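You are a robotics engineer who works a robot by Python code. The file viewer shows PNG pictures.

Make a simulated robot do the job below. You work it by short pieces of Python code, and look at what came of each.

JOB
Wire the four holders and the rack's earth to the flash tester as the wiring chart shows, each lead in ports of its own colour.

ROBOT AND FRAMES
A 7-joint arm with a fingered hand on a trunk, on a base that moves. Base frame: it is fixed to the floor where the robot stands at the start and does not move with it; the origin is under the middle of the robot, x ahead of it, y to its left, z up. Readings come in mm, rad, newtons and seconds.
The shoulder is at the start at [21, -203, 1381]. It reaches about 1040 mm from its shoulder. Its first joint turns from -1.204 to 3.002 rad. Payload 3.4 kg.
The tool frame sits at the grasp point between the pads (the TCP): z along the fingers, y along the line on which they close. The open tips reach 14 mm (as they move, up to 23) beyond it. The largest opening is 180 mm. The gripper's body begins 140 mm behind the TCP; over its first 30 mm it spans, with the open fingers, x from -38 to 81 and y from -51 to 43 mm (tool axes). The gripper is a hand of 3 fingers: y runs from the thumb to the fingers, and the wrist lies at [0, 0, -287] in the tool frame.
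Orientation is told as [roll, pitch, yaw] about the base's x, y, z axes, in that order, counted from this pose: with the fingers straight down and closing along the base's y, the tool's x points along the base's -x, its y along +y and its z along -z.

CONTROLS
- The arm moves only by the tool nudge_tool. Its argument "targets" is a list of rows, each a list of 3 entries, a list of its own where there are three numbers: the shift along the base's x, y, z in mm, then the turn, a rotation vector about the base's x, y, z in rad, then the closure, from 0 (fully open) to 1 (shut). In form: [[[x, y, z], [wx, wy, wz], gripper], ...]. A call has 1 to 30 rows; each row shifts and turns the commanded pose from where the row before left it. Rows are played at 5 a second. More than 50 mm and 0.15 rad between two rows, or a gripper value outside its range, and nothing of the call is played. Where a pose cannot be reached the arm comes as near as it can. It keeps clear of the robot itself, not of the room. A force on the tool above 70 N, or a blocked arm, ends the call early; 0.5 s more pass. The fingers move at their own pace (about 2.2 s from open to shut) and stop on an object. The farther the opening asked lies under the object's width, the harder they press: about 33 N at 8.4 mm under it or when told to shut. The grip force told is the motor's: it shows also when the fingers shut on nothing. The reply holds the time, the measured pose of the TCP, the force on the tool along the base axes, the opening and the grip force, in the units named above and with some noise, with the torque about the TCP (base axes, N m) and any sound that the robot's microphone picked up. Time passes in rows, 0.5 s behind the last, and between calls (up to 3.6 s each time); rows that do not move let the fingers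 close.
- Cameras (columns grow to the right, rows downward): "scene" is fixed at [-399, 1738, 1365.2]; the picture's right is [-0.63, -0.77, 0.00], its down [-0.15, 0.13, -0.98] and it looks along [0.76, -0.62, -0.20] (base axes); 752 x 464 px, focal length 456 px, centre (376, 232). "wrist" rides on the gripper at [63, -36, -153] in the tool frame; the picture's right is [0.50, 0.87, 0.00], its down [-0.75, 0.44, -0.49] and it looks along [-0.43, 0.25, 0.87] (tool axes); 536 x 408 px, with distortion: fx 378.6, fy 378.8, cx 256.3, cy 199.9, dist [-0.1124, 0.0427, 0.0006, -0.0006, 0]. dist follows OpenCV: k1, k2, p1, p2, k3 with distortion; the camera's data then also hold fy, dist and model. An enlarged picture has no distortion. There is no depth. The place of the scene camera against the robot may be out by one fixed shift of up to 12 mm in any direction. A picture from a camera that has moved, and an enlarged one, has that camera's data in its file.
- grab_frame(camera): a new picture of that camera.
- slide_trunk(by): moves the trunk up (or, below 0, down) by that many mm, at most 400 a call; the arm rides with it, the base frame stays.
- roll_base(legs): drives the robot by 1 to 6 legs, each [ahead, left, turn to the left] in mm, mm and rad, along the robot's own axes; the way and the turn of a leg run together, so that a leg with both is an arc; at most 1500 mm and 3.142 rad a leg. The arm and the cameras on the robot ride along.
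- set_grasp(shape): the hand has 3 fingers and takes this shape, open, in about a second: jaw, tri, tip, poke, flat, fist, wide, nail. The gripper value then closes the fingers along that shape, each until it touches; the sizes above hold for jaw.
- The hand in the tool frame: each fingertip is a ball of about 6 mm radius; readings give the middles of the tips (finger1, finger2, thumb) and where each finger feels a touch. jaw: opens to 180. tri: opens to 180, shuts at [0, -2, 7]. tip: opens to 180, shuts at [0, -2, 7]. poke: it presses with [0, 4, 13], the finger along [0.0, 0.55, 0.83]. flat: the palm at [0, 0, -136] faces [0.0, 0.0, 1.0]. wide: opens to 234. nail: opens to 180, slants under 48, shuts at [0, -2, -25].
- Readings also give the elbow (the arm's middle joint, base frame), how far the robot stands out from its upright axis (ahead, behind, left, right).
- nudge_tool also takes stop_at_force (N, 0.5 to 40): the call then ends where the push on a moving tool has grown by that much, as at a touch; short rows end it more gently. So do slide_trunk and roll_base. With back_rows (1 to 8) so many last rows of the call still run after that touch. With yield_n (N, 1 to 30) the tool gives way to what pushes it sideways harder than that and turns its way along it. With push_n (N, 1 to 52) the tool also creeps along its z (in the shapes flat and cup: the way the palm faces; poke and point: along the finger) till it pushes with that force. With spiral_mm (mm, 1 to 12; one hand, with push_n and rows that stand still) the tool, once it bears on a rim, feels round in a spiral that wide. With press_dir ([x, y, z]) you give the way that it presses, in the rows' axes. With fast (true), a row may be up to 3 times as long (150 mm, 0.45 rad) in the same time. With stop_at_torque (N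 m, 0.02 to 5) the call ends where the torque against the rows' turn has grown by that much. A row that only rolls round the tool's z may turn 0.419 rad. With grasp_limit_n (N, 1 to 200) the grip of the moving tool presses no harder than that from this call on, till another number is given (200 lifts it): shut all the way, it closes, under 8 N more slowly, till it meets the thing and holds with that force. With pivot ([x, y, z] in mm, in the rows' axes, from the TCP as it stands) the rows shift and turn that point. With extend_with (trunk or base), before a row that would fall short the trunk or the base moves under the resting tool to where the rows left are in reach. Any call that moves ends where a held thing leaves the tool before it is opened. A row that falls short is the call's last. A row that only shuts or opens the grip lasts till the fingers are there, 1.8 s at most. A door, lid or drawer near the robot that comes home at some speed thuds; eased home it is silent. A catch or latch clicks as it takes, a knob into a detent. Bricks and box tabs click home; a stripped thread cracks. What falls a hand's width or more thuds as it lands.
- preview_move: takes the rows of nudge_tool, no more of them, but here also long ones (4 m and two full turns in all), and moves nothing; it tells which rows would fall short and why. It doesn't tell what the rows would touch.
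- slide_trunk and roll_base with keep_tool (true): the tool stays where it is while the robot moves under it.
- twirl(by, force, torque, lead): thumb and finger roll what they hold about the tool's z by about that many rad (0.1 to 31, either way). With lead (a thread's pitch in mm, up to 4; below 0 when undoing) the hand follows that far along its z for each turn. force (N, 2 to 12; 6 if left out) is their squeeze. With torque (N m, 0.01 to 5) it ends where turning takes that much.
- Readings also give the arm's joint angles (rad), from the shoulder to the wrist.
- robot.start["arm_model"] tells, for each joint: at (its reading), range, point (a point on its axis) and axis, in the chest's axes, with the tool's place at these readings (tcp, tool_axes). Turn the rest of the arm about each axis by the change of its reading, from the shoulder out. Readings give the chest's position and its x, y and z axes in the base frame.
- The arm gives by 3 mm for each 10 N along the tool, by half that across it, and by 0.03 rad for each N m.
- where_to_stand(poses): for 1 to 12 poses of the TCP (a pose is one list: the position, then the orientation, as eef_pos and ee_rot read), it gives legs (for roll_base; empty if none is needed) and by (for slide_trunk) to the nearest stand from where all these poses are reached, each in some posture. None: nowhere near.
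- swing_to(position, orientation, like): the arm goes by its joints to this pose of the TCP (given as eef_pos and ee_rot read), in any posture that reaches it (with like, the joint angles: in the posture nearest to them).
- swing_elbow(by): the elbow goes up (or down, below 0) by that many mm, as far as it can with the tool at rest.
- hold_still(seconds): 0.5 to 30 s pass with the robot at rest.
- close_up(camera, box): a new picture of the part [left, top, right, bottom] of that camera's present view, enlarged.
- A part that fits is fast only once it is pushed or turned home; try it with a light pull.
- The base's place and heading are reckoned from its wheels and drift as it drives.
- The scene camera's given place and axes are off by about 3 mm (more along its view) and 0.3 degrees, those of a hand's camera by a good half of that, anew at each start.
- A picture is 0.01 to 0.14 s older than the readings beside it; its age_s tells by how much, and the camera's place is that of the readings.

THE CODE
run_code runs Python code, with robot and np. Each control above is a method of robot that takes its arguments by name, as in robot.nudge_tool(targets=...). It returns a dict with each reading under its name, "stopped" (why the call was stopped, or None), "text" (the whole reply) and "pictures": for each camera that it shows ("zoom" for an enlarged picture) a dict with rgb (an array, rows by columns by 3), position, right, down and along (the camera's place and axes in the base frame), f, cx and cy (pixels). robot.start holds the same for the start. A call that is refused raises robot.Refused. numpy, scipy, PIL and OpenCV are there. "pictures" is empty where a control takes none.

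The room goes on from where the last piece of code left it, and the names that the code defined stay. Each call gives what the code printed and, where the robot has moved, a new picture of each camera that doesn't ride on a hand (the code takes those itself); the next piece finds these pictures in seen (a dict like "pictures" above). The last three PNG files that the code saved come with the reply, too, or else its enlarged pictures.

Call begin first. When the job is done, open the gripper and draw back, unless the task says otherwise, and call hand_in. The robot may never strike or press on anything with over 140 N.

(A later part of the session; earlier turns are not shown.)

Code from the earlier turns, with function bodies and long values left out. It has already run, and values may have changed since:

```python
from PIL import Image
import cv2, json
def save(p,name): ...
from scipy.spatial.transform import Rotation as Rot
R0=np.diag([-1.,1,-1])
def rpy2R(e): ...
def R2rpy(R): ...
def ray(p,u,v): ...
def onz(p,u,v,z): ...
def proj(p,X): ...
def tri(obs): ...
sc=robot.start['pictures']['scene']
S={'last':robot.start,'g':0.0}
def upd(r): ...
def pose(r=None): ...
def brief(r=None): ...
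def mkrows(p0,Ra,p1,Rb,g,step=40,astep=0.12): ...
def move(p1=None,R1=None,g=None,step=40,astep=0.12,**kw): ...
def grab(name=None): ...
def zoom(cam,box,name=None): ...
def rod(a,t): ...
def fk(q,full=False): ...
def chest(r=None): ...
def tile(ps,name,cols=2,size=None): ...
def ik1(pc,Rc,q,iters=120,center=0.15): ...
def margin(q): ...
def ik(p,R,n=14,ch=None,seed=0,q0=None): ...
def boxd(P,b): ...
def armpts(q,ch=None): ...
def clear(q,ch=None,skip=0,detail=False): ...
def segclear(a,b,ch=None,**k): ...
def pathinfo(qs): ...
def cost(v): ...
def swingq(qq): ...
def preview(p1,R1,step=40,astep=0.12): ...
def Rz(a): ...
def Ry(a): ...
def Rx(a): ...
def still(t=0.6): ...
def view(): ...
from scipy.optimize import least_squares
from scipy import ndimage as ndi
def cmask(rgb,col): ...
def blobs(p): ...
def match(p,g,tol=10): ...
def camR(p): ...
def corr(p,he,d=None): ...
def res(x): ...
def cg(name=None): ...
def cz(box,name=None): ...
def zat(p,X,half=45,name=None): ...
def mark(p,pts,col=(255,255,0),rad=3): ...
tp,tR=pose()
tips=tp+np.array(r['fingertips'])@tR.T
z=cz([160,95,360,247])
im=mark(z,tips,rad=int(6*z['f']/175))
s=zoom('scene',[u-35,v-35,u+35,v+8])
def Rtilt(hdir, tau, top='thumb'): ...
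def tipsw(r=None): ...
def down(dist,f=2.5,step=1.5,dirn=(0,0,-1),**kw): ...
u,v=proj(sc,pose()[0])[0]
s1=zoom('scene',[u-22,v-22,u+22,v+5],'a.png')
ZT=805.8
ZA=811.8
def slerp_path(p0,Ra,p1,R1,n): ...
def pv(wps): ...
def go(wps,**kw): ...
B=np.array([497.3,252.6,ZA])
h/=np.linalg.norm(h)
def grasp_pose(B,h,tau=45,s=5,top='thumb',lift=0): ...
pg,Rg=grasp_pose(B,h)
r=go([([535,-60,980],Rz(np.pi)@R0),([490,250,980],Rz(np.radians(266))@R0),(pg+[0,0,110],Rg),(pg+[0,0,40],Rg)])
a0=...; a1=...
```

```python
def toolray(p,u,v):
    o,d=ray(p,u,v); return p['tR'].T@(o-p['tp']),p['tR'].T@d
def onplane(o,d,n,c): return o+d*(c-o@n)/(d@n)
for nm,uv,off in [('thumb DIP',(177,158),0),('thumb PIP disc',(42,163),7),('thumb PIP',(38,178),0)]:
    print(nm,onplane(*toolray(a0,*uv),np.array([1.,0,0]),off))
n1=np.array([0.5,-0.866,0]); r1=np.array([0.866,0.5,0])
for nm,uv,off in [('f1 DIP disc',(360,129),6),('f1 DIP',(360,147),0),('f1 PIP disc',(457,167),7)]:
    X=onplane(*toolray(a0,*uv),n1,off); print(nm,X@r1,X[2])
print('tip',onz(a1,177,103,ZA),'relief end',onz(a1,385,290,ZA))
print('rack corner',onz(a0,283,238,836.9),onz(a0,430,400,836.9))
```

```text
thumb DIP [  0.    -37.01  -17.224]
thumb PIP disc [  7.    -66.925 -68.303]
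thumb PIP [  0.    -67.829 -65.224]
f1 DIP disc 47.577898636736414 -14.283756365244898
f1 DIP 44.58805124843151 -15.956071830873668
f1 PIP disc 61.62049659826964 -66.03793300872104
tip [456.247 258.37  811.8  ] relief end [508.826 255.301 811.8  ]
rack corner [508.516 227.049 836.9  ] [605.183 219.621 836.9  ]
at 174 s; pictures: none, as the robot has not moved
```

```python
LB,RB,LP=30.0,6.0,13.0
def circ(c,h,r,n=40):
    a=np.cross(h,[0.3,0.2,0.93]); a/=np.linalg.norm(a); b=np.cross(h,a); t=np.linspace(0,2*np.pi,n,endpoint=False)
    return c+r*(np.outer(np.cos(t),a)+np.outer(np.sin(t),b))
def hull(p,B,h,prof):
    P=proj(p,np.vstack([circ(B+h*s,h,r) for s,r in prof])).astype('float32')
    return cv2.convexHull(P)[:,0,:].astype(float)
BODY=[(0,5.4),(0.6,6),(29.4,6),(30,5.4)]; REL=[(-10,2.9),(0,4.3)]; PIN=[(30,1.75),(41.8,1.75),(43,0.9)]
def sdpoly(H,P):
    E=np.roll(H,-1,0)-H; L2=(E**2).sum(1)+1e-12
    D=P[:,None,:]-H[None]; t=np.clip((D*E).sum(2)/L2,0,1); d=np.sqrt(((D-t[...,None]*E)**2).sum(2)).min(1)
    cr=E[None,:,0]*D[...,1]-E[None,:,1]*D[...,0]; ins=(cr>=0).all(1)|(cr<=0).all(1)
    return np.where(ins,-d,d)
def colscore(rgb,col):
    x=cv2.GaussianBlur(np.asarray(rgb).astype('float32'),(0,0),0.8); R,G,Bc=x[...,0],x[...,1],x[...,2]; s=R+G+Bc+20
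    if col=='r': return (R-np.maximum(G,Bc))/s-0.13
    if col=='y': return np.minimum((np.minimum(R,G*1.1)-Bc)/s-0.13,(G-0.55*R)/s)
    if col=='g': return np.minimum((G-Bc)/s-0.105,(G-R)/s-0.12)
def edges(p,col):
    m=(colscore(p['rgb'],col)>0).astype('uint8'); m=cv2.morphologyEx(m,cv2.MORPH_CLOSE,np.ones((3,3),'uint8'))
    m=ndi.binary_fill_holes(m).astype('uint8')
    m2=cv2.resize(m,None,fx=2,fy=2,interpolation=cv2.INTER_NEAREST)
    cs,_=cv2.findContours(m2,cv2.RETR_EXTERNAL,cv2.CHAIN_APPROX_NONE)
    cs=[c[:,0,:] for c in cs if len(c)>40]
    if not cs: return np.zeros((0,2))
    P=(np.vstack(cs)[::4]+0.5)/2-0.5; H,W=m.shape
    return P[(P[:,0]>1)&(P[:,1]>1)&(P[:,0]<W-2)&(P[:,1]<H-2)]
def hvec(az,el): return np.array([np.cos(az)*np.cos(el),np.sin(az)*np.cos(el),np.sin(el)])
def sdplug(p,B,h,P): return np.minimum(sdpoly(hull(p,B,h,BODY),P),sdpoly(hull(p,B,h,REL),P))
def fitplug(ps,col,model,x0,sig,gates=(5,2.5,1.0,0.6),pins=None):
    # model(x,p)->(B,h); sig: prior sigmas; pins: list of (p,u,v) pin tip picks
    x0=np.array(x0,float); x=x0.copy(); Es=[edges(p,col) for p in ps]
    for gte in gates:
        sel=[]
        for p,E in zip(ps,Es):
            B,h=model(x,p); k=p['f']/((B+15*h-p['position'])@p['along'])
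            d=sdplug(p,B,h,E)/k; cab=sdpoly(hull(p,B,h,[(-25,4),(-10.5,4)]),E)<0
            sel.append((E[(np.abs(d)<gte)&~cab],k))
        def rs(x):
            o=[]
            for p,(E,k) in zip(ps,sel):
                if len(E): o.append(sdplug(p,*model(x,p),E)/k/0.25)
            o=np.concatenate(o) if o else np.zeros(0)
            o=np.sign(o)*np.sqrt(np.log1p((o/(gte*1.5))**2))*gte*1.5*0.3
            ex=[]
            for p,u,v in (pins or []):
                B,h=model(x,p); k=p['f']/((B+43*h-p['position'])@p['along']); ex+=list((proj(p,B+42.6*h)[0]-[u,v])/k/0.2)
            return np.r_[o,ex,(x-x0)/sig]
        f=least_squares(rs,x,x_scale=np.array(sig,float),diff_step=None,jac=lambda x:np.array([(rs(x+np.eye(len(x))[i]*sig[i]*0.004)-rs(x-np.eye(len(x))[i]*sig[i]*0.004))/(sig[i]*0.008) for i in range(len(x))]).T,max_nfev=25); x=f.x
    info=[(len(E),round(float(np.median(np.abs(sdplug(p,*model(x,p),E)/k))),2) if len(E) else None) for p,(E,k) in zip(ps,sel)]
    return x,info
def draw(p,B,h,im=None,col=(255,255,255)):
    if im is None: im=np.ascontiguousarray(np.asarray(p['rgb']).astype('uint8')).copy()
    for pr in (BODY,REL,PIN): cv2.polylines(im,[(hull(p,B,h,pr)*16).astype('int32')],True,col,1,cv2.LINE_AA,4)
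    return im
def mworld(x,p=None):
    h=hvec(x[3],x[4]); return np.array(x[:3])-15*h,h
def fit_table(ps,col,B,h,zs=0.01,els=0.001,gates=(5,2.5,1.0,0.6)):
    c=B+15*h; x,info=fitplug(ps,col,mworld,[c[0],c[1],c[2],np.arctan2(h[1],h[0]),np.arcsin(h[2])],[10,10,zs,0.3,els],gates)
    B,h=mworld(x); print('fit B',B,'az',round(np.degrees(x[3]),1),'el',round(np.degrees(x[4]),1),info); return B,h
B=np.array([500.5,286,ZA]); h=hvec(np.radians(176),0)
pg,Rg=grasp_pose(B,h,tau=42)
move(pg+[0,0,50],Rg); move(g=0.55); still(); brief()
a0=cg(); a1=zat(a0,B+h*15,65)
B1,h1=fit_table([a1],'r',B,h); B2,h2=fit_table([a1],'r',B1,h1,zs=5,els=0.05,gates=(1.5,0.8))
tile([a0,draw(a1,B1,h1)],'a.png')
```

```text
t 175.9 pos [494.5, 286.6, 874.5] rot [-0.738, -0.001, -1.638] F [0.5, 0.2, -0.5] T [0.03, -0.01, 0.0] w 80.8 gf 0.1 q [1.096, 0.229, -1.709, 1.164, -1.285, 1.564, -2.168] stop None
fit B [501.808 286.961 811.8  ] az 176.7 el -0.0 [(335, 0.18)]
fit B [499.438 285.579 806.987] az 176.6 el 0.2 [(329, 0.04)]
at 176 s; pictures: scene, a.png
```

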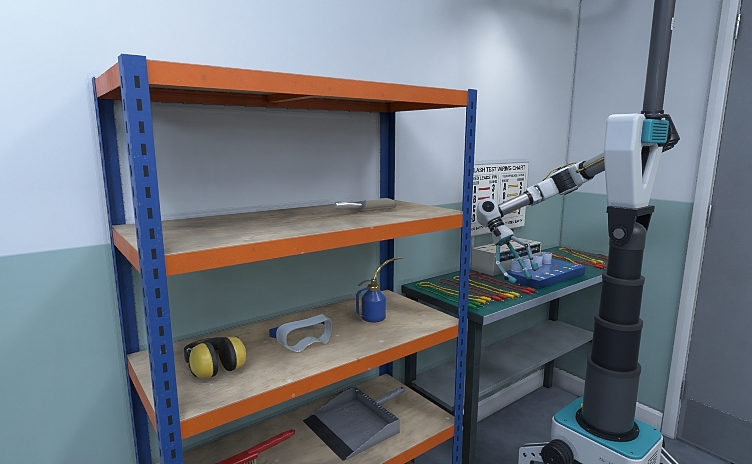

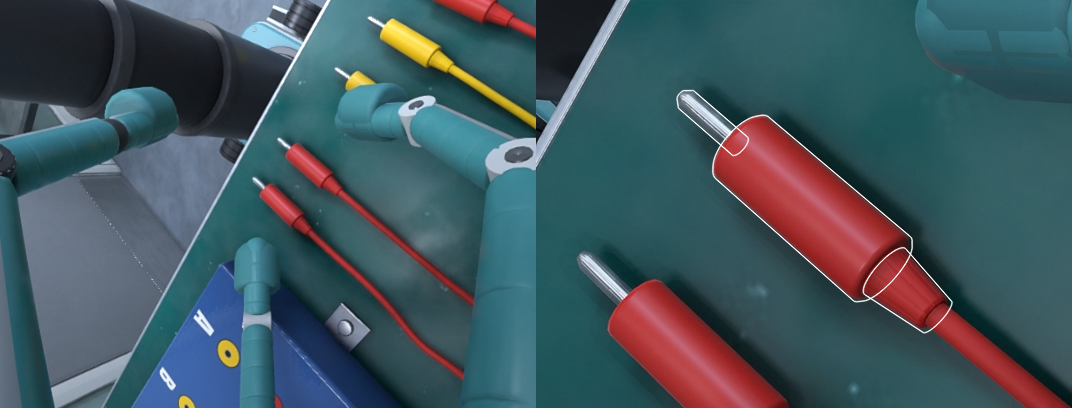

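```python
def settle(p,R,tol=0.7,n=3):
    for i in range(n):
        p0,Ra=pose()
        if np.linalg.norm(p-p0)<tol and np.linalg.norm(Rot.from_matrix(R@Ra.T).as_rotvec())<0.008: break
        move(p,R)
def touch(r=None):
    r=r or S['last']; return r.get('touch')
B=(B1+B2)/2; B[2]=ZA; h=h1
pg,Rg=grasp_pose(B,h,tau=42)
move(g=0.86); move(pg+[0,0,16],Rg); settle(pg+[0,0,16],Rg); still(); brief()
a2=cz([190,90,350,212]); B3,h3=fit_table([a2],'r',B,h)
r=down(22,3.0,1.0); brief(); r=still(0.8); print(r['text'])
a3=cz([190,90,350,212]); B4,h4=fit_table([a3],'r',B,h)
tile([draw(a2,B3,h3),draw(a3,B4,h4)],'a.png')
T=tipsw(); print(T, (T-B4)@h4, (T-B4)@np.cross([0,0,1],h4))
```

```text
t 180.7 pos [496.0, 288.2, 839.9] rot [-0.729, 0.004, -1.629] F [-0.5, 0.0, 0.7] T [0.01, 0.0, -0.03] w 24.9 gf 0.1 q [1.054, 0.201, -1.726, 1.084, -1.311, 1.536, -2.232] stop None
fit B [501.222 287.273 811.8  ] az 176.2 el -0.0 [(272, 0.09)]
t 185.4 pos [493.9, 287.6, 819.9] rot [-0.731, 0.005, -1.628] F [0.8, 0.9, 0.1] T [0.0, -0.01, 0.01] w 24.9 gf 0.2 q [1.028, 0.178, -1.735, 1.025, -1.321, 1.524, -2.271] stop None
time: 186.2
eef_pos: [494.2, 287.2, 819.7]
ee_rot: [-0.729, 0.005, -1.63]
force: [2.1, -0.3, 2.5]
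mean force: [0.05, 0.16, 0.84]
torque: [-0.05, -0.01, 0.03]
width: 24.6
grip_force: 0.0
shape: jaw
fingertips: [[16.2, 9.0, 6.5], [-15.8, 8.7, 6.5], [-0.3, -18.7, 7.6]]
touch: [-, [-14.3, 11.6, 15.7], -]
joint angles: [1.028, 0.178, -1.735, 1.025, -1.323, 1.522, -2.271]
elbow: [523.5, -6.9, 1174.4]
trunk travel left (down, up): [-485.0, 58.0]
robot x, y, heading: [176.3, 230.4, 0.0]
stands out: [608.0, 278.0, 261.0, 320.0]
chest position: [179.1, 226.7, 1379.5]
chest axes: [[1.0, 0.002, -0.0049], [-0.002, 1.0, 0.0023], [0.0049, -0.0022, 1.0]]
fit B [501.436 287.508 811.8  ] az 176.9 el -0.0 [(280, 0.16)]
[[497.54  303.285 808.938]
 [495.424 271.353 808.978]
 [475.204 287.991 826.487]] [ 4.744  5.129 26.22 ] [-15.542  16.457   0.938]
at 186 s; pictures: scene, a.png
```

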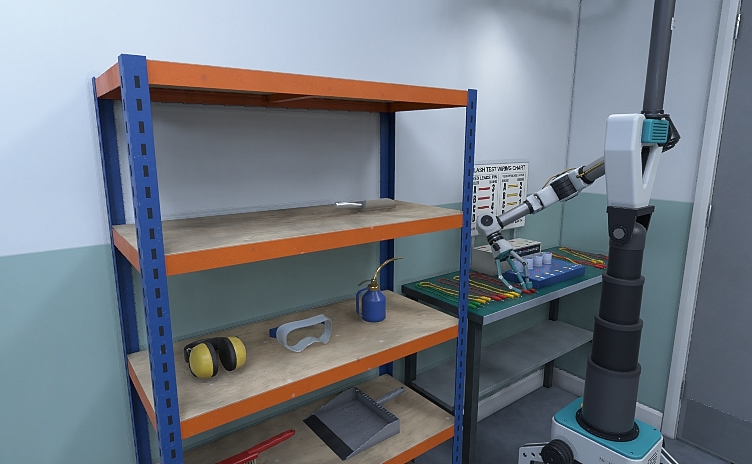

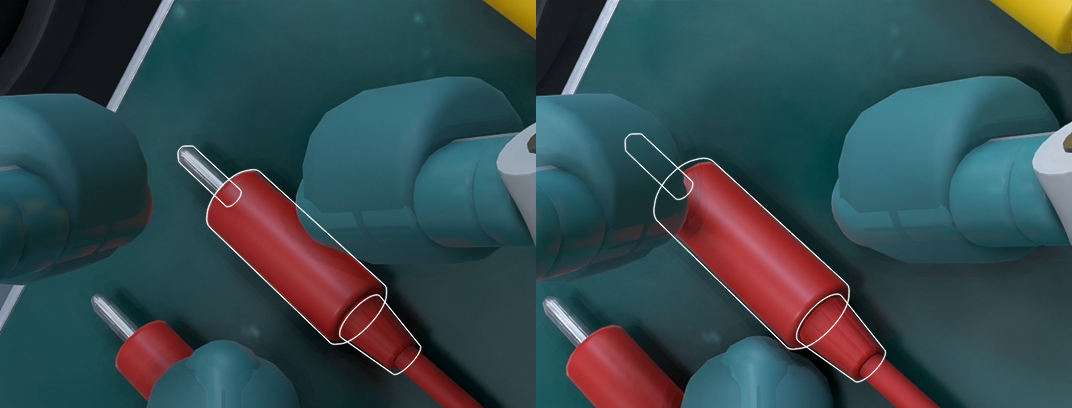

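```python
ZT=800.8; ZA=806.8
Bq=onz(a3,*proj(a3,B4)[0],ZA)
B,h=fit_table([a3],'r',Bq,h4); fit_table([a3],'r',B,h,zs=5,els=0.05,gates=(1.5,0.8))
pg,Rg=grasp_pose(B,h,tau=42,s=5.5); print(pg,pose()[0])
p0,Ra=pose()
move(p0+[0,0,2.5],Ra); move([pg[0],pg[1],p0[2]+2.5],Ra)
r=down(5,2.0,0.7); r=still(0.6); print(r['mean force'],r.get('touch'),r['eef_pos'])
def grip(w,rows=3,**kw):
    S['g']=float(np.clip(1-w/180,0,1)); r=upd(robot.nudge_tool(targets=[[[0,0,0],[0,0,0],S['g']]]*rows,**kw))
    print('grip',w,'->',r['width'],r['grip_force'],r['fingertips'],r.get('touch'),r.get('mean force'),r['stopped']); return r
for w_ in [19,15,11]: grip(w_)
a4=cz([190,90,350,212]); B5,h5=fit_table([a4],'r',B,h,zs=3,els=0.1)
tile([draw(a4,B5,h5)],'a.png',1)
```

```text
fit B [499.069 285.492 806.8  ] az 176.4 el -0.0 [(287, 0.06)]
fit B [499.061 285.397 806.58 ] az 176.1 el 0.6 [(288, 0.06)]
[493.062 285.873 818.986] [494.2 287.2 819.7]
[0.56, 0.12, 1.56] [None, [-14.0, 12.3, 15.7], None] [493.0, 285.5, 820.0]
grip 19 -> 19.2 0.1 [[13.8, 8.5, 7.7], [-13.9, 7.6, 7.8], [-0.4, -15.8, 7.0]] [None, [-11.1, 10.7, 14.9], None] [0.2, 0.02, 0.82] None
grip 15 -> 14.6 0.0 [[12.5, 7.5, 7.9], [-13.4, 8.6, 7.9], [0.2, -14.4, 7.3]] None [0.19, 0.1, 0.27] None
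grip 11 -> 10.8 0.1 [[11.3, 5.9, 8.5], [-11.3, 5.8, 8.0], [0.0, -11.9, 6.4]] [[5.4, 6.6, 8.5], [-5.8, 6.5, 9.1], None] [-0.07, 0.19, 0.06] None
fit B [495.886 286.277 807.121] az 177.4 el 2.1 [(177, 0.08)]
at 193 s; pictures: scene, a.png
```

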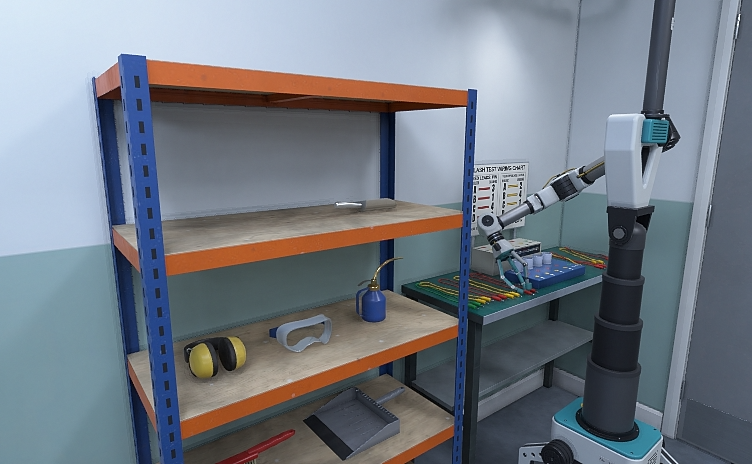

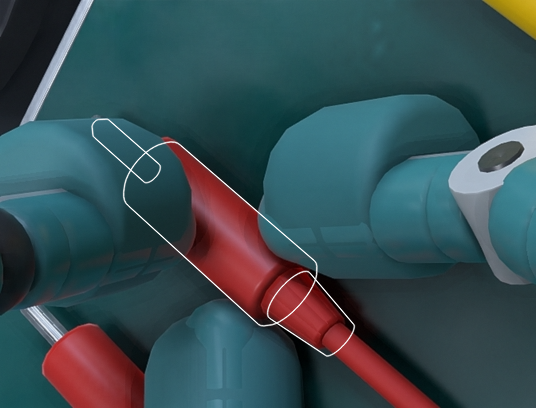

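```python
grip(22)
ZB=[190,90,350,212]
a3=cz(ZB); B,h=fit_table([a3],'r',B5,h5*[1,1,0]/np.linalg.norm(h5[:2]))
B=onz(a3,*proj(a3,B)[0],ZA); B,h=fit_table([a3],'r',B,h)
pg,Rg=grasp_pose(B,h,tau=42,s=9); print(pg,pose()[0])
p0,Ra=pose()
move(p0+[0,0,2],Ra); move([pg[0],pg[1],p0[2]+2],Ra)
r=down(4.5,2.5,0.7); r=still(0.6); print(r['mean force'],r.get('touch'),r['eef_pos'])
ims=[]
for w_ in [18,14.5,11,7.5]:
    grip(w_); a4=cz(ZB); B5,h5=fit_table([a4],'r',B,h,zs=1,els=0.05); ims.append(draw(a4,B5,h5))
tile(ims,'a.png',2)
```

```text
grip 22 -> 24.2 0.0 [[15.5, 8.3, 6.8], [-15.3, 8.3, 6.7], [0.6, -17.6, 7.0]] [None, [-13.4, 11.8, 14.3], None] [0.05, 0.04, 0.09] None
fit B [495.184 286.225 807.121] az 177.5 el 0.0 [(276, 0.06)]
fit B [495.032 286.1   806.8  ] az 177.5 el 0.0 [(276, 0.07)]
[485.523 286.519 818.986] [492.9 285.3 819.7]
[0.34, 0.33, 0.31] [None, [-25.2, 15.4, 2.0], None] [485.0, 286.8, 819.2]
grip 18 -> 17.9 0.1 [[13.4, 8.1, 8.8], [-14.4, 8.8, 7.3], [0.4, -15.4, 6.8]] [[11.6, 11.2, 14.9], [-13.3, 10.9, 14.0], None] [0.06, 0.13, 0.68] None
fit B [494.455 288.152 806.921] az 177.5 el 0.2 [(288, 0.08)]
grip 14.5 -> 14.4 0.0 [[11.8, 8.3, 7.9], [-12.0, 8.0, 7.6], [0.3, -14.3, 6.8]] [[9.8, 10.6, 14.7], [-8.8, 10.5, 15.7], None] [0.17, -0.03, 1.07] None
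fit B [496.748 288.567 806.638] az 176.7 el -0.1 [(205, 0.12)]
grip 11 -> 11.7 0.1 [[11.8, 8.3, 7.9], [-11.1, 7.4, 8.7], [-0.9, -12.4, 6.2]] [[6.4, 8.7, 11.1], [-8.1, 9.7, 14.3], None] [0.0, 0.15, 0.85] None
fit B [494.322 289.456 806.859] az 178.2 el -0.3 [(171, 0.11)]
grip 7.5 -> 10.0 10.1 [[8.5, 2.7, 6.5], [-8.2, 1.0, 6.2], [-0.3, -3.1, 2.7]] [[4.5, 2.3, 9.6], [-4.8, 1.7, 9.0], None] [0.25, -0.25, 0.32] None
fit B [493.586 289.875 806.706] az 177.6 el 0.5 [(103, 0.2)]
at 203 s; pictures: scene, a.png
```

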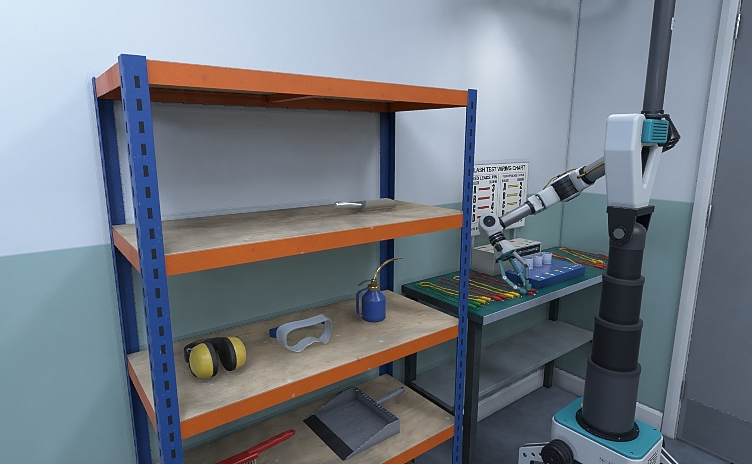

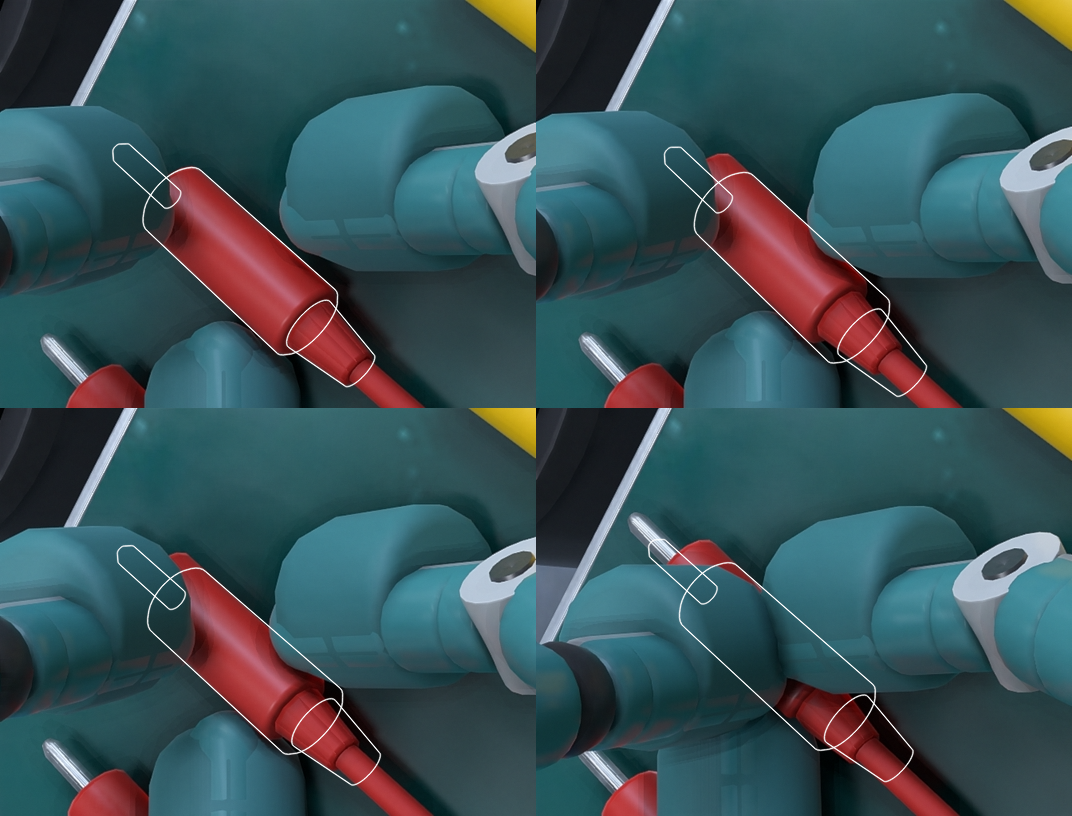

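```python
def sz(X,half=20,name=None):
    u,v=proj(sc,X)[0]; return zoom('scene',[u-half,v-half*0.617,u+half,v+half*0.617],name)
s0=sz([480,287,815],25)
r=upd(robot.nudge_tool(targets=[[[0,0,3],[0,0,0],S['g']]]*5)); print(r['text'])
a5=cz(ZB); s1=sz([480,287,815],25)
tile([s0,s1],'a.png',1); save(a5,'b.png')
```

```text
time: 204.8
eef_pos: [485.1, 286.5, 826.7]
ee_rot: [-0.73, 0.005, -1.628]
force: [-0.8, -0.3, 0.4]
torque: [0.01, 0.0, 0.02]
width: 7.3
grip_force: 0.0
shape: jaw
fingertips: [[8.9, 5.5, 7.4], [-8.6, 6.0, 8.2], [0.6, -9.8, 6.6]]
joint angles: [1.031, 0.202, -1.731, 1.087, -1.326, 1.517, -2.232]
elbow: [519.8, -17.7, 1176.5]
joints allow a turn about the tool's z of: [5.411, -0.698]
trunk travel left (down, up): [-484.0, 58.0]
robot x, y, heading: [176.3, 230.4, 0.0]
stands out: [600.0, 278.0, 261.0, 329.0]
chest position: [179.2, 226.6, 1379.5]
chest axes: [[1.0, 0.002, -0.005], [-0.002, 1.0, 0.0023], [0.005, -0.0023, 1.0]]
stopped in row 5: the held thing left the tool; the commanded pose is now the measured one
at 205 s; pictures: scene, a.png, b.png
```

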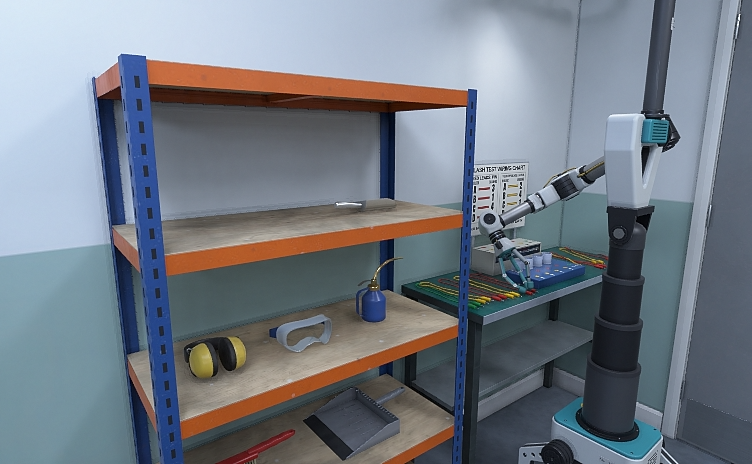

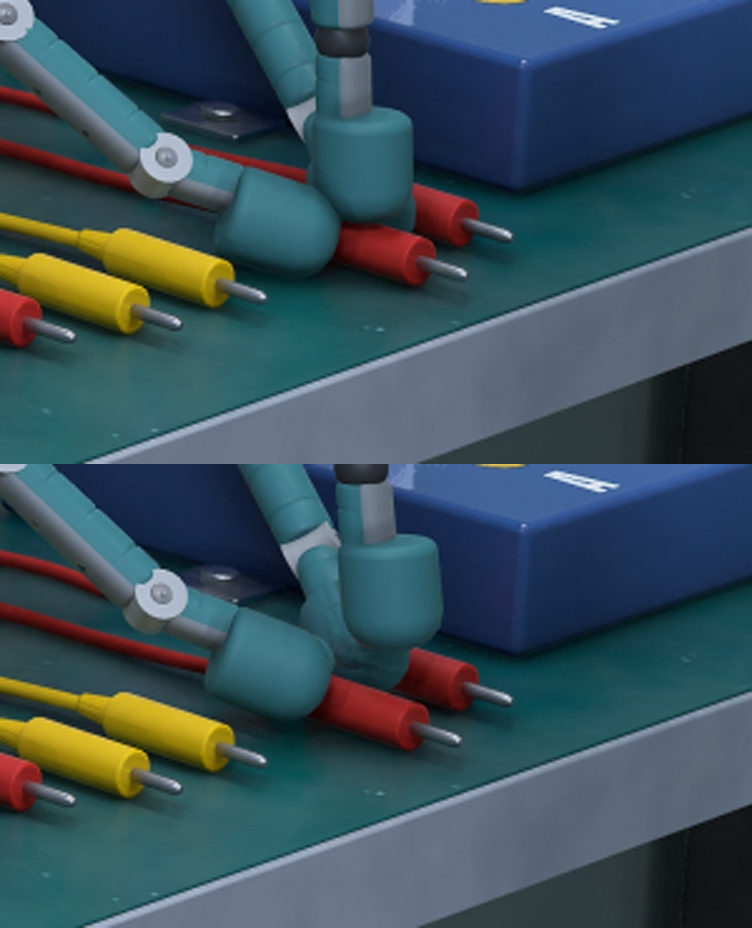

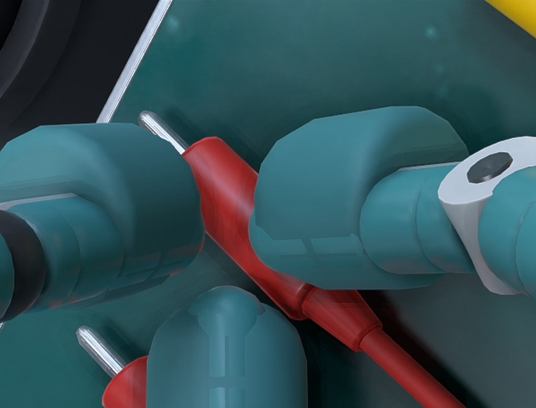

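```python
grip(30)
a3=cz([150,60,390,243]); B,h=fit_table([a3],'r',np.array([492,288,ZA]),h)
def poseA(B,h,t=0,s=15,side=-1,off=-4.5):
    # pin along tool side*x ; wrist leans to the cable side by t
    zx=np.array([0,0,-1.]); x=side*h; y=np.cross(zx,x); R=np.array([x,y,zx]).T
    R=rod(np.cross(zx,h),np.radians(t))@R
    c=B+h*s; c[2]=ZT+8.3
    return c-R@np.array([0,off,7.]),R
pg,Rg=poseA(B,h)
p0,Ra=pose()
r=go([(p0+[0,0,90],Ra),(pg+[0,0,100],Rz(np.radians(-93))@R0),(pg+[0,0,100],Rg),(pg+[0,0,18],Rg)]); settle(pg+[0,0,18],Rg); still(); brief()
a2=cz(ZB); B,h=fit_table([a2],'r',B,h); pg,Rg=poseA(B,h)
settle(pg+[0,0,14],Rg)
r=down(18,3.0,1.0); r=still(0.6); print(r['mean force'],r.get('touch'),r['eef_pos'],r['fingertips'])
a3=cz(ZB); B,h=fit_table([a3],'r',B,h); tp,tR=pose(); print(tR.T@(B+15*h-tp))
tile([draw(a2,B,h),draw(a3,B,h)],'a.png')
```

```text
grip 30 -> 28.6 0.0 [[17.9, 11.3, 7.9], [-18.3, 10.0, 7.8], [-0.4, -21.3, 6.7]] None [0.11, -0.02, -0.21] None
fit B [487.984 288.935 806.8  ] az 175.0 el 0.0 [(207, 0.1)]
t 216.4 pos [473.1, 284.7, 835.3] rot [0.003, 0.002, 3.056] F [0.1, 0.7, -0.4] T [0.01, 0.01, -0.02] w 28.6 gf 0.0 q [1.035, 0.319, -1.691, 1.843, -2.147, 1.454, 0.106] stop None
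fit B [488.061 287.826 806.8  ] az 174.7 el 0.0 [(332, 0.1)]
[0.05, -0.32, 0.0] None [472.9, 285.2, 815.0] [[18.6, 10.4, 6.9], [-17.8, 9.7, 6.8], [-0.4, -21.3, 6.7]]
fit B [487.892 288.92  806.8  ] az 174.7 el 0.0 [(360, 0.06)]
[-0.434 -5.094  8.189]
at 223 s; pictures: scene, a.png
```

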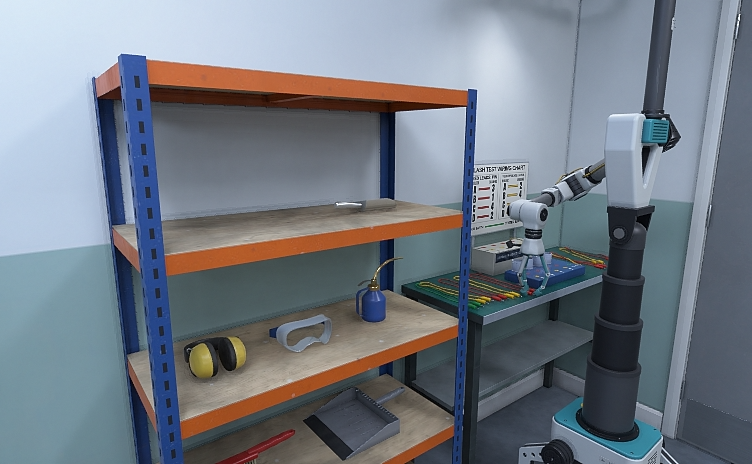

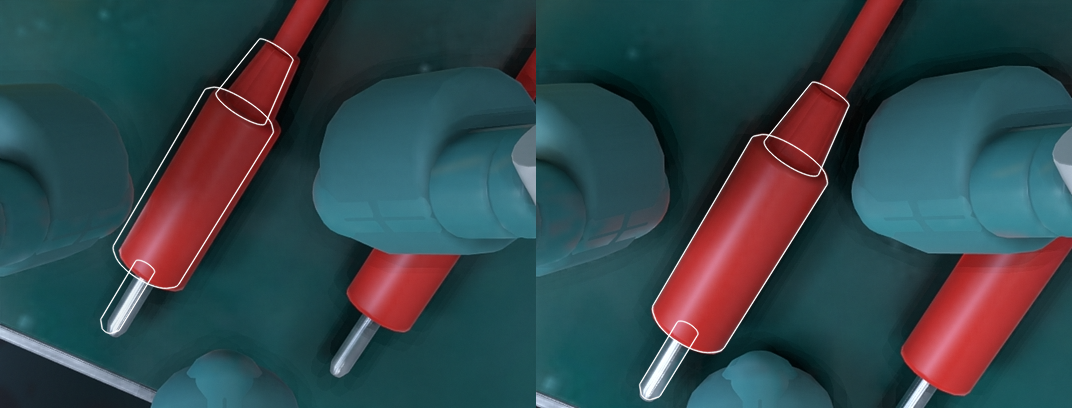

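```python
r=down(4,3.0,0.7); r=still(0.6); print(r['mean force'],r.get('touch'),r['eef_pos'],r['fingertips'])
ims=[]
def inhand(p,B,h): return p['tR'].T@(B-p['tp']),p['tR'].T@h
r=grip(0,rows=6,grasp_limit_n=8)
a4=cz(ZB); ims.append(a4)
r=upd(robot.nudge_tool(targets=[[[0,0,3],[0,0,0],S['g']]]*6)); print(r['text'])
a5=cz(ZB); ims.append(a5); s1=sz([480,287,825],25,'b.png')
tile(ims,'a.png')
```

```text
[0.04, -0.05, 0.17] None [473.1, 284.7, 814.8] [[18.6, 10.4, 6.9], [-17.7, 10.9, 6.6], [-0.4, -21.3, 6.7]]
grip 0 -> 14.5 7.6 [[5.5, 4.6, 5.3], [-3.5, 5.0, 5.5], [0.0, -14.4, 7.5]] [[3.8, 2.0, 5.7], [-3.3, 2.3, 5.9], [-0.1, -12.1, 6.8]] [-0.53, -0.23, 1.08] None
time: 228.2
eef_pos: [472.6, 284.9, 831.5]
ee_rot: [0.002, 0.001, 3.047]
force: [-0.1, 0.2, -0.7]
torque: [0.0, -0.01, -0.04]
width: 14.4
grip_force: 8.4
shape: jaw
fingertips: [[5.5, 4.6, 5.3], [-3.5, 5.0, 5.5], [0.0, -14.4, 7.5]]
touch: [[3.4, 2.9, 6.2], [-3.3, 1.7, 6.0], [0.0, -10.8, 6.6]]
joint angles: [1.03, 0.321, -1.689, 1.838, -2.152, 1.45, 0.112]
elbow: [514.1, -63.2, 1185.3]
joints allow a turn about the tool's z of: [3.491, -3.316]
trunk travel left (down, up): [-485.0, 58.0]
robot x, y, heading: [176.3, 230.4, 0.0]
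stands out: [435.0, 279.0, 261.0, 357.0]
chest position: [179.1, 226.1, 1378.3]
chest axes: [[1.0, 0.002, -0.0044], [-0.002, 1.0, 0.0024], [0.0044, -0.0024, 1.0]]
at 228 s; pictures: scene, b.png, a.png
```

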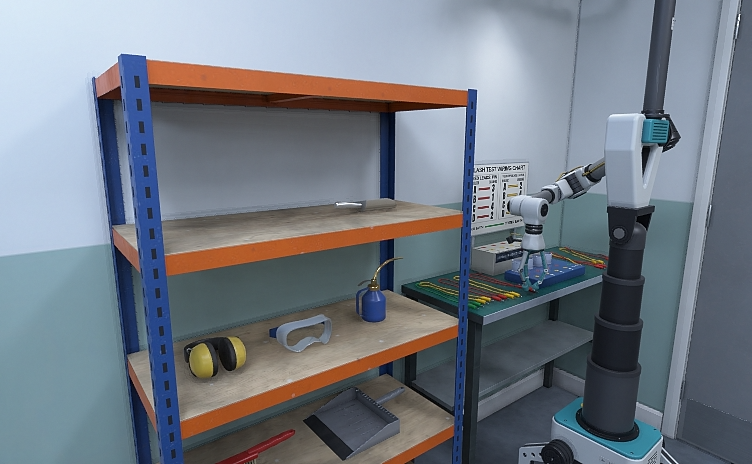

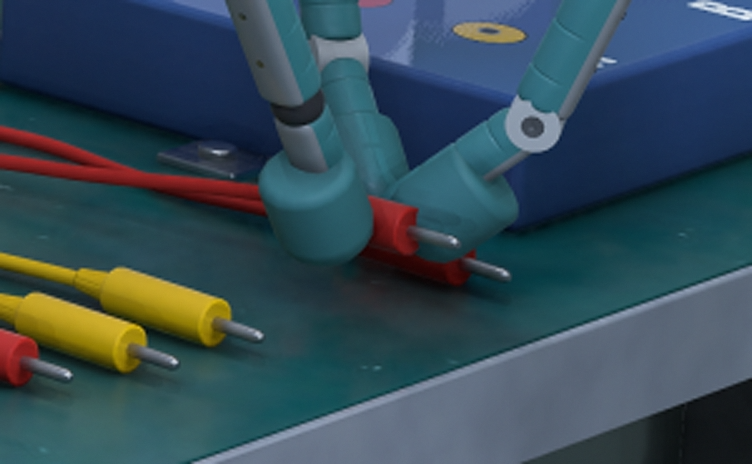

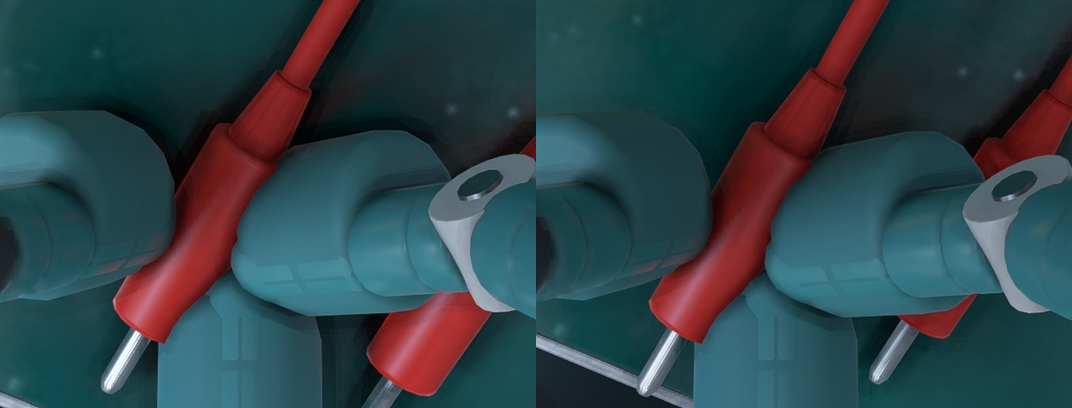

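```python
def mtool(x,p):
    # x: centre in tool frame, t (pivot toward +z), yaw
    ht=np.array([-np.cos(x[3])*np.cos(x[4]),np.sin(x[4]),np.sin(x[3])*np.cos(x[4])])
    h=p['tR']@ht; return p['tp']+p['tR']@np.array(x[:3])-15*h,h
def fit_hand(p,col,x0,sig=(5,2,1.0,0.3,0.1),gates=(4,2,1,0.6),pins=None):
    x,info=fitplug([p],col,mtool,x0,sig,gates,pins); print('inhand c',x[:3],'t',round(np.degrees(x[3]),1),'yaw',round(np.degrees(x[4]),1),info); return x
xh=fit_hand(a5,'r',[0,-5,8,0,0])
def stopline(r): return [l for l in r['text'].split('\n') if l.startswith('stopped') or 'out of reach' in l]
p0,Ra=pose()
move(p0+[0,14,0],Ra); move(p0+[0,14,-12],Ra)
r=down(8,2.5,0.7); print(stopline(r)); r=still(0.6); print(r['mean force'],r['eef_pos'],r.get('touch'))
PV=np.array([0,-4.7,7.])
ims=[draw(a5,*mtool(xh,a5))]
for k in range(4):
    p0,Ra=pose(); ax=-Ra[:,1]*1.0
    ax=np.cross([0,0,-1.],h); 
    r=upd(robot.nudge_tool(targets=[[[0,0,0],(ax*np.radians(2.5)).tolist(),S['g']]]*4+[[[0,0,0],[0,0,0],S['g']]]*2,pivot=(Ra@PV).tolist()))
    print(k,r['eef_pos'],r['ee_rot'],r['mean force'],r['fingertips'],r.get('touch'),stopline(r))
    a=cz(ZB); xh=fit_hand(a,'r',xh+[0,0,0,0.12,0]); ims.append(draw(a,*mtool(xh,a)))
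    if r['stopped'] or r['mean force'][2]>8: break
tile(ims,'a.png',3); s1=sz([490,300,825],25,'b.png')
```

```text
inhand c [ 0.613 -4.759  7.962] t -7.6 yaw -0.5 [(202, 0.05)]
["stopped in row 12: the force on the tool changed by as much as was asked; the commanded pose now lies on the row's line, as far along as the tool got"]
[-0.16, 0.45, 1.04] [472.3, 299.4, 814.0] [[3.1, 2.5, 6.0], [-2.8, 2.1, 6.1], [0.4, -10.8, 7.2]]
0 [476.0, 299.8, 815.3] [-0.005, -0.181, 3.048] [0.23, 0.02, 1.74] [[5.5, 4.6, 5.3], [-3.5, 5.0, 5.5], [0.5, -13.9, 6.3]] [[3.7, 2.6, 6.1], [-2.7, 3.0, 7.0], [-0.1, -9.2, 6.7]] []
inhand c [ 0.643 -5.246  8.156] t 9.2 yaw -1.3 [(161, 0.09)]
1 [477.0, 298.8, 814.8] [-0.008, -0.352, 3.048] [0.07, -0.27, 2.03] [[5.5, 4.6, 5.3], [-3.5, 5.0, 5.5], [0.5, -13.9, 6.3]] [[2.5, 3.1, 6.0], None, [0.1, -9.6, 6.7]] []
inhand c [ 1.568 -6.93   8.429] t 18.9 yaw -0.4 [(141, 0.08)]
2 [478.4, 298.9, 815.5] [-0.01, -0.527, 3.053] [0.63, -0.9, 2.35] [[5.5, 4.6, 5.3], [-3.5, 5.0, 5.5], [0.5, -13.9, 6.3]] [[3.3, 2.9, 4.9], None, [0.2, -10.0, 6.8]] []
inhand c [ 1.627 -6.94   8.622] t 30.9 yaw -2.9 [(146, 0.24)]
3 [478.5, 298.5, 814.4] [-0.005, -0.702, 3.049] [0.54, -1.12, 3.9] [[4.0, 5.0, 5.3], [-3.9, 4.3, 6.2], [0.5, -13.9, 6.3]] [[4.8, 4.0, 4.7], None, [0.9, -9.6, 7.5]] []
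inhand c [ 3.06  -7.102  8.768] t 41.3 yaw -3.2 [(130, 0.16)]
at 239 s; pictures: scene, a.png, b.png
```

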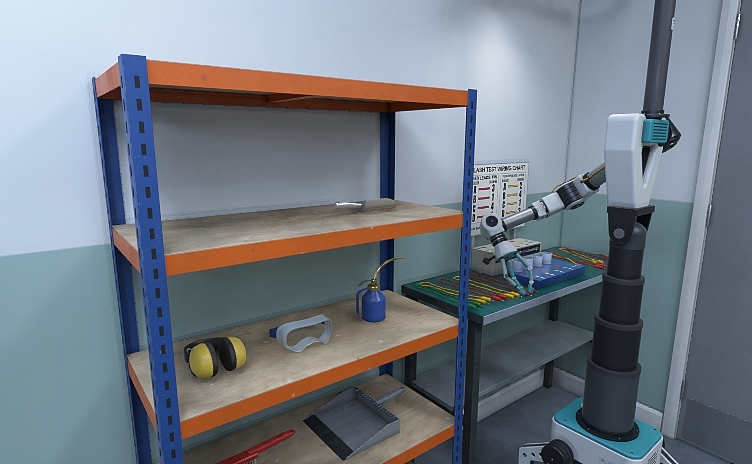

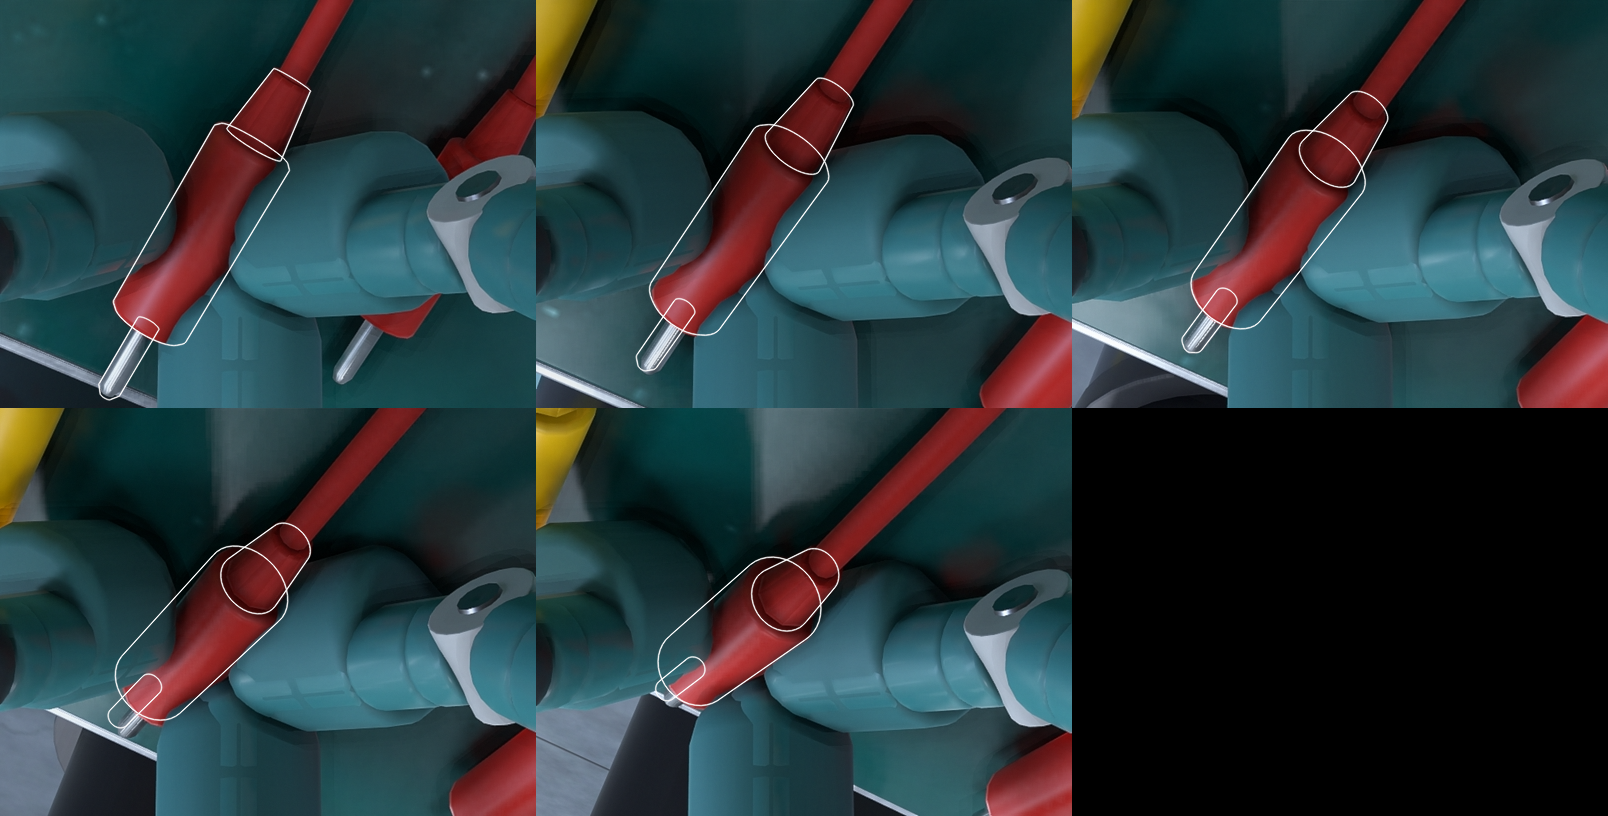

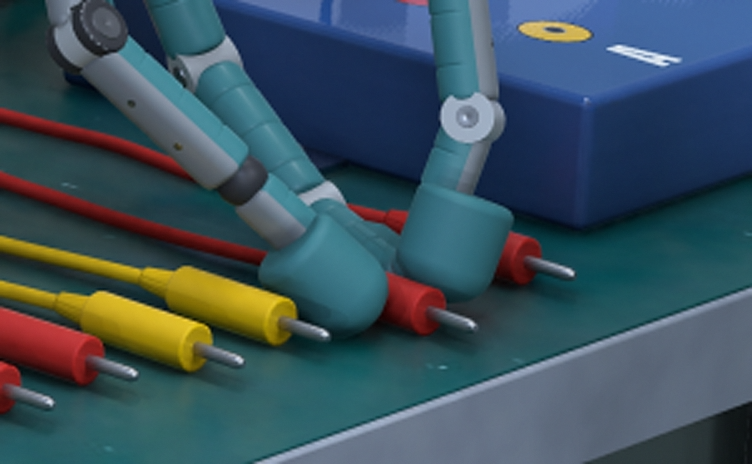

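```python
r=grip(0,rows=5,grasp_limit_n=20)
ims=[]
a=cz(ZB); xh=fit_hand(a,'r',xh); ims.append(draw(a,*mtool(xh,a)))
for dz in [12,30]:
    r=upd(robot.nudge_tool(targets=[[[0,0,dz/4],[0,0,0],S['g']]]*4+[[[0,0,0],[0,0,0],S['g']]]*2)); print(r['eef_pos'],r['mean force'],r['grip_force'],r['fingertips'],r.get('touch'),stopline(r))
    a=cz(ZB); xh=fit_hand(a,'r',xh); ims.append(draw(a,*mtool(xh,a)))
    if r['stopped']: break
tile(ims,'a.png',3); s1=sz(pose()[0],25,'b.png')
```

```text
grip 0 -> 14.4 20.4 [[4.2, 4.7, 3.6], [-2.5, 3.5, 5.6], [-0.2, -12.4, 4.0]] [None, None, [0.9, -8.9, 7.1]] [-0.11, -0.34, 4.72] None
inhand c [ 2.758 -5.549  8.737] t 40.6 yaw -5.1 [(121, 0.19)]
Traceback (most recent call last):
  File "code32", line 6, in <module>
    r=upd(robot.nudge_tool(targets=[[[0,0,dz/4],[0,0,0],S['g']]]*4+[[[0,0,0],[0,0,0],S['g']]]*2)); print(r['eef_pos'],r['mean force'],r['grip_force'],r['fingertips'],r.get('touch'),stopline(r))
                                                                                                                      ~^^^^^^^^^^^^^^
KeyError: 'mean force'
at 241 s; pictures: scene, 286_zoom.png
```

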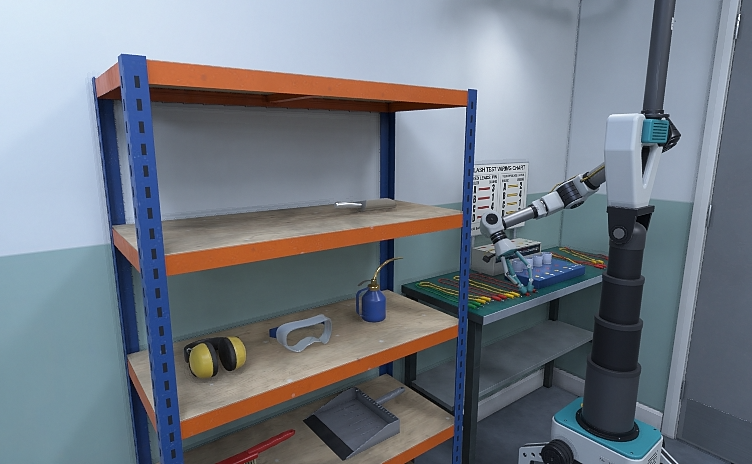

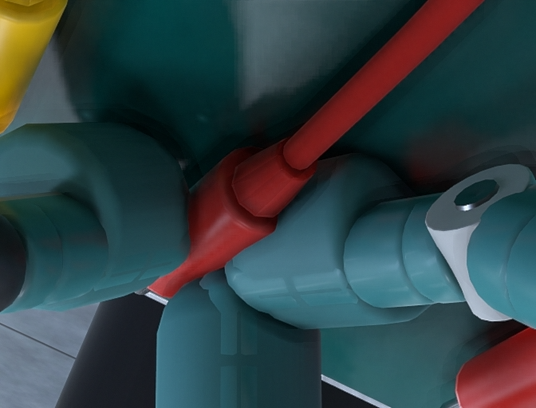

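```python
print(S['last']['text'])
a=cz(ZB,'a.png'); s1=sz(pose()[0],25,'b.png')
```

```text
time: 241.2
eef_pos: [478.0, 300.9, 823.6]
ee_rot: [-0.005, -0.701, 3.049]
force: [0.4, 1.7, 1.5]
torque: [0.02, 0.03, -0.02]
width: 0.1
grip_force: 5.4
shape: jaw
fingertips: [[5.2, 4.1, 7.9], [-5.2, 0.8, 8.4], [0.7, -8.6, 8.1]]
touch: [-, -, [2.6, -9.5, 13.1]]
joint angles: [0.918, 0.209, -1.532, 1.122, -1.515, 1.58, -0.581]
elbow: [499.6, -21.1, 1147.8]
joints allow a turn about the tool's z of: [3.491, -2.269]
trunk travel left (down, up): [-485.0, 58.0]
robot x, y, heading: [176.3, 230.4, 0.0]
stands out: [589.0, 278.0, 261.0, 326.0]
chest position: [179.6, 226.4, 1378.4]
chest axes: [[1.0, 0.002, -0.0047], [-0.002, 1.0, 0.0021], [0.0047, -0.0021, 1.0]]
stopped in row 5: the held thing left the tool; the commanded pose is now the measured one
at 241 s; pictures: a.png, b.png
```

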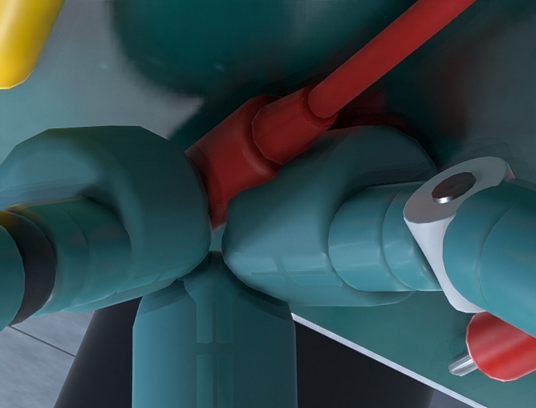

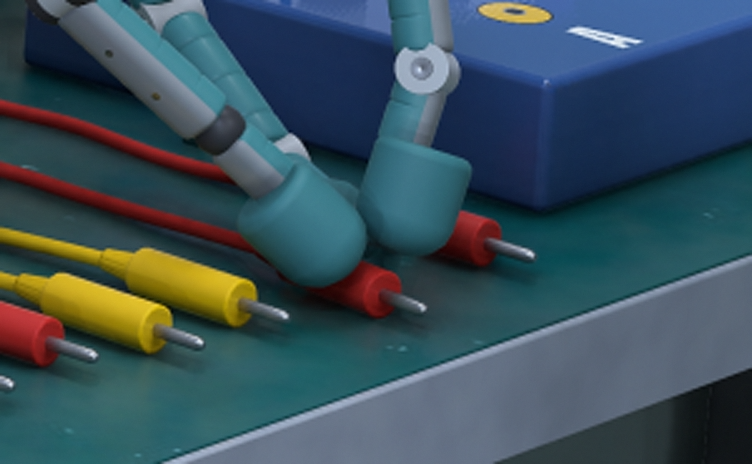

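```python
RAD={'thumb':np.array([0,-1.,0]),'f1':np.array([0.866,0.5,0]),'f2':np.array([-0.866,0.5,0])}
AZ0={'thumb':-np.pi/2,'f1':np.radians(150),'f2':np.radians(30)}
def poseL(B,h,lone='f1',sd=-1,s=10,off=4.7,t=0):
    # lone finger at azimuth az(h)+sd*90deg
    az=np.arctan2(h[1],h[0]); R=Rz(az+sd*np.pi/2-AZ0[lone])@R0
    hh=hvec(az,0); R=rod(np.cross([0,0,-1.],hh),np.radians(t))@R
    c=B+h*s; c[2]=ZT+8.3
    return c-R@(RAD[lone]*off+[0,0,7.]),R
grip(30)
p0,Ra=pose()
B=np.array([488,302,ZA]); h=hvec(np.radians(175),0)
pg,Rg=poseL(B,h)
r=go([(p0+[0,0,70],Ra),(pg+[0,0,80],Rz(np.radians(235))@R0),(pg+[0,0,60],Rg),(pg+[0,0,25],Rg)]); still(); brief()
grip(45)
a2=cz([170,70,370,222]); B,h=fit_table([a2],'r',B,h,gates=(8,5,2.5,1,0.6)); save({'rgb':draw(a2,B,h)},'a.png')
```

```text
grip 30 -> 30.5 0.0 [[17.0, 10.0, 7.0], [-19.2, 11.9, 6.5], [0.2, -21.6, 6.9]] [[26.8, 11.6, 6.8], None, None] [-0.51, 0.41, 1.7] None
t 250.4 pos [477.4, 298.7, 841.1] rot [0.0, -0.002, -1.126] F [1.2, 0.5, -0.3] T [0.02, 0.0, 0.0] w 30.7 gf 0.0 q [1.23, 0.23, -1.883, 1.803, -2.005, 1.293, -1.894] stop None
grip 45 -> 45.3 0.1 [[25.5, 15.6, 7.7], [-24.5, 15.6, 7.5], [0.0, -28.8, 7.0]] None [0.21, -0.02, -0.03] None
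fit B [491.367 300.37  806.8  ] az 168.5 el -0.0 [(237, 0.07)]
at 251 s; pictures: scene, a.png
```

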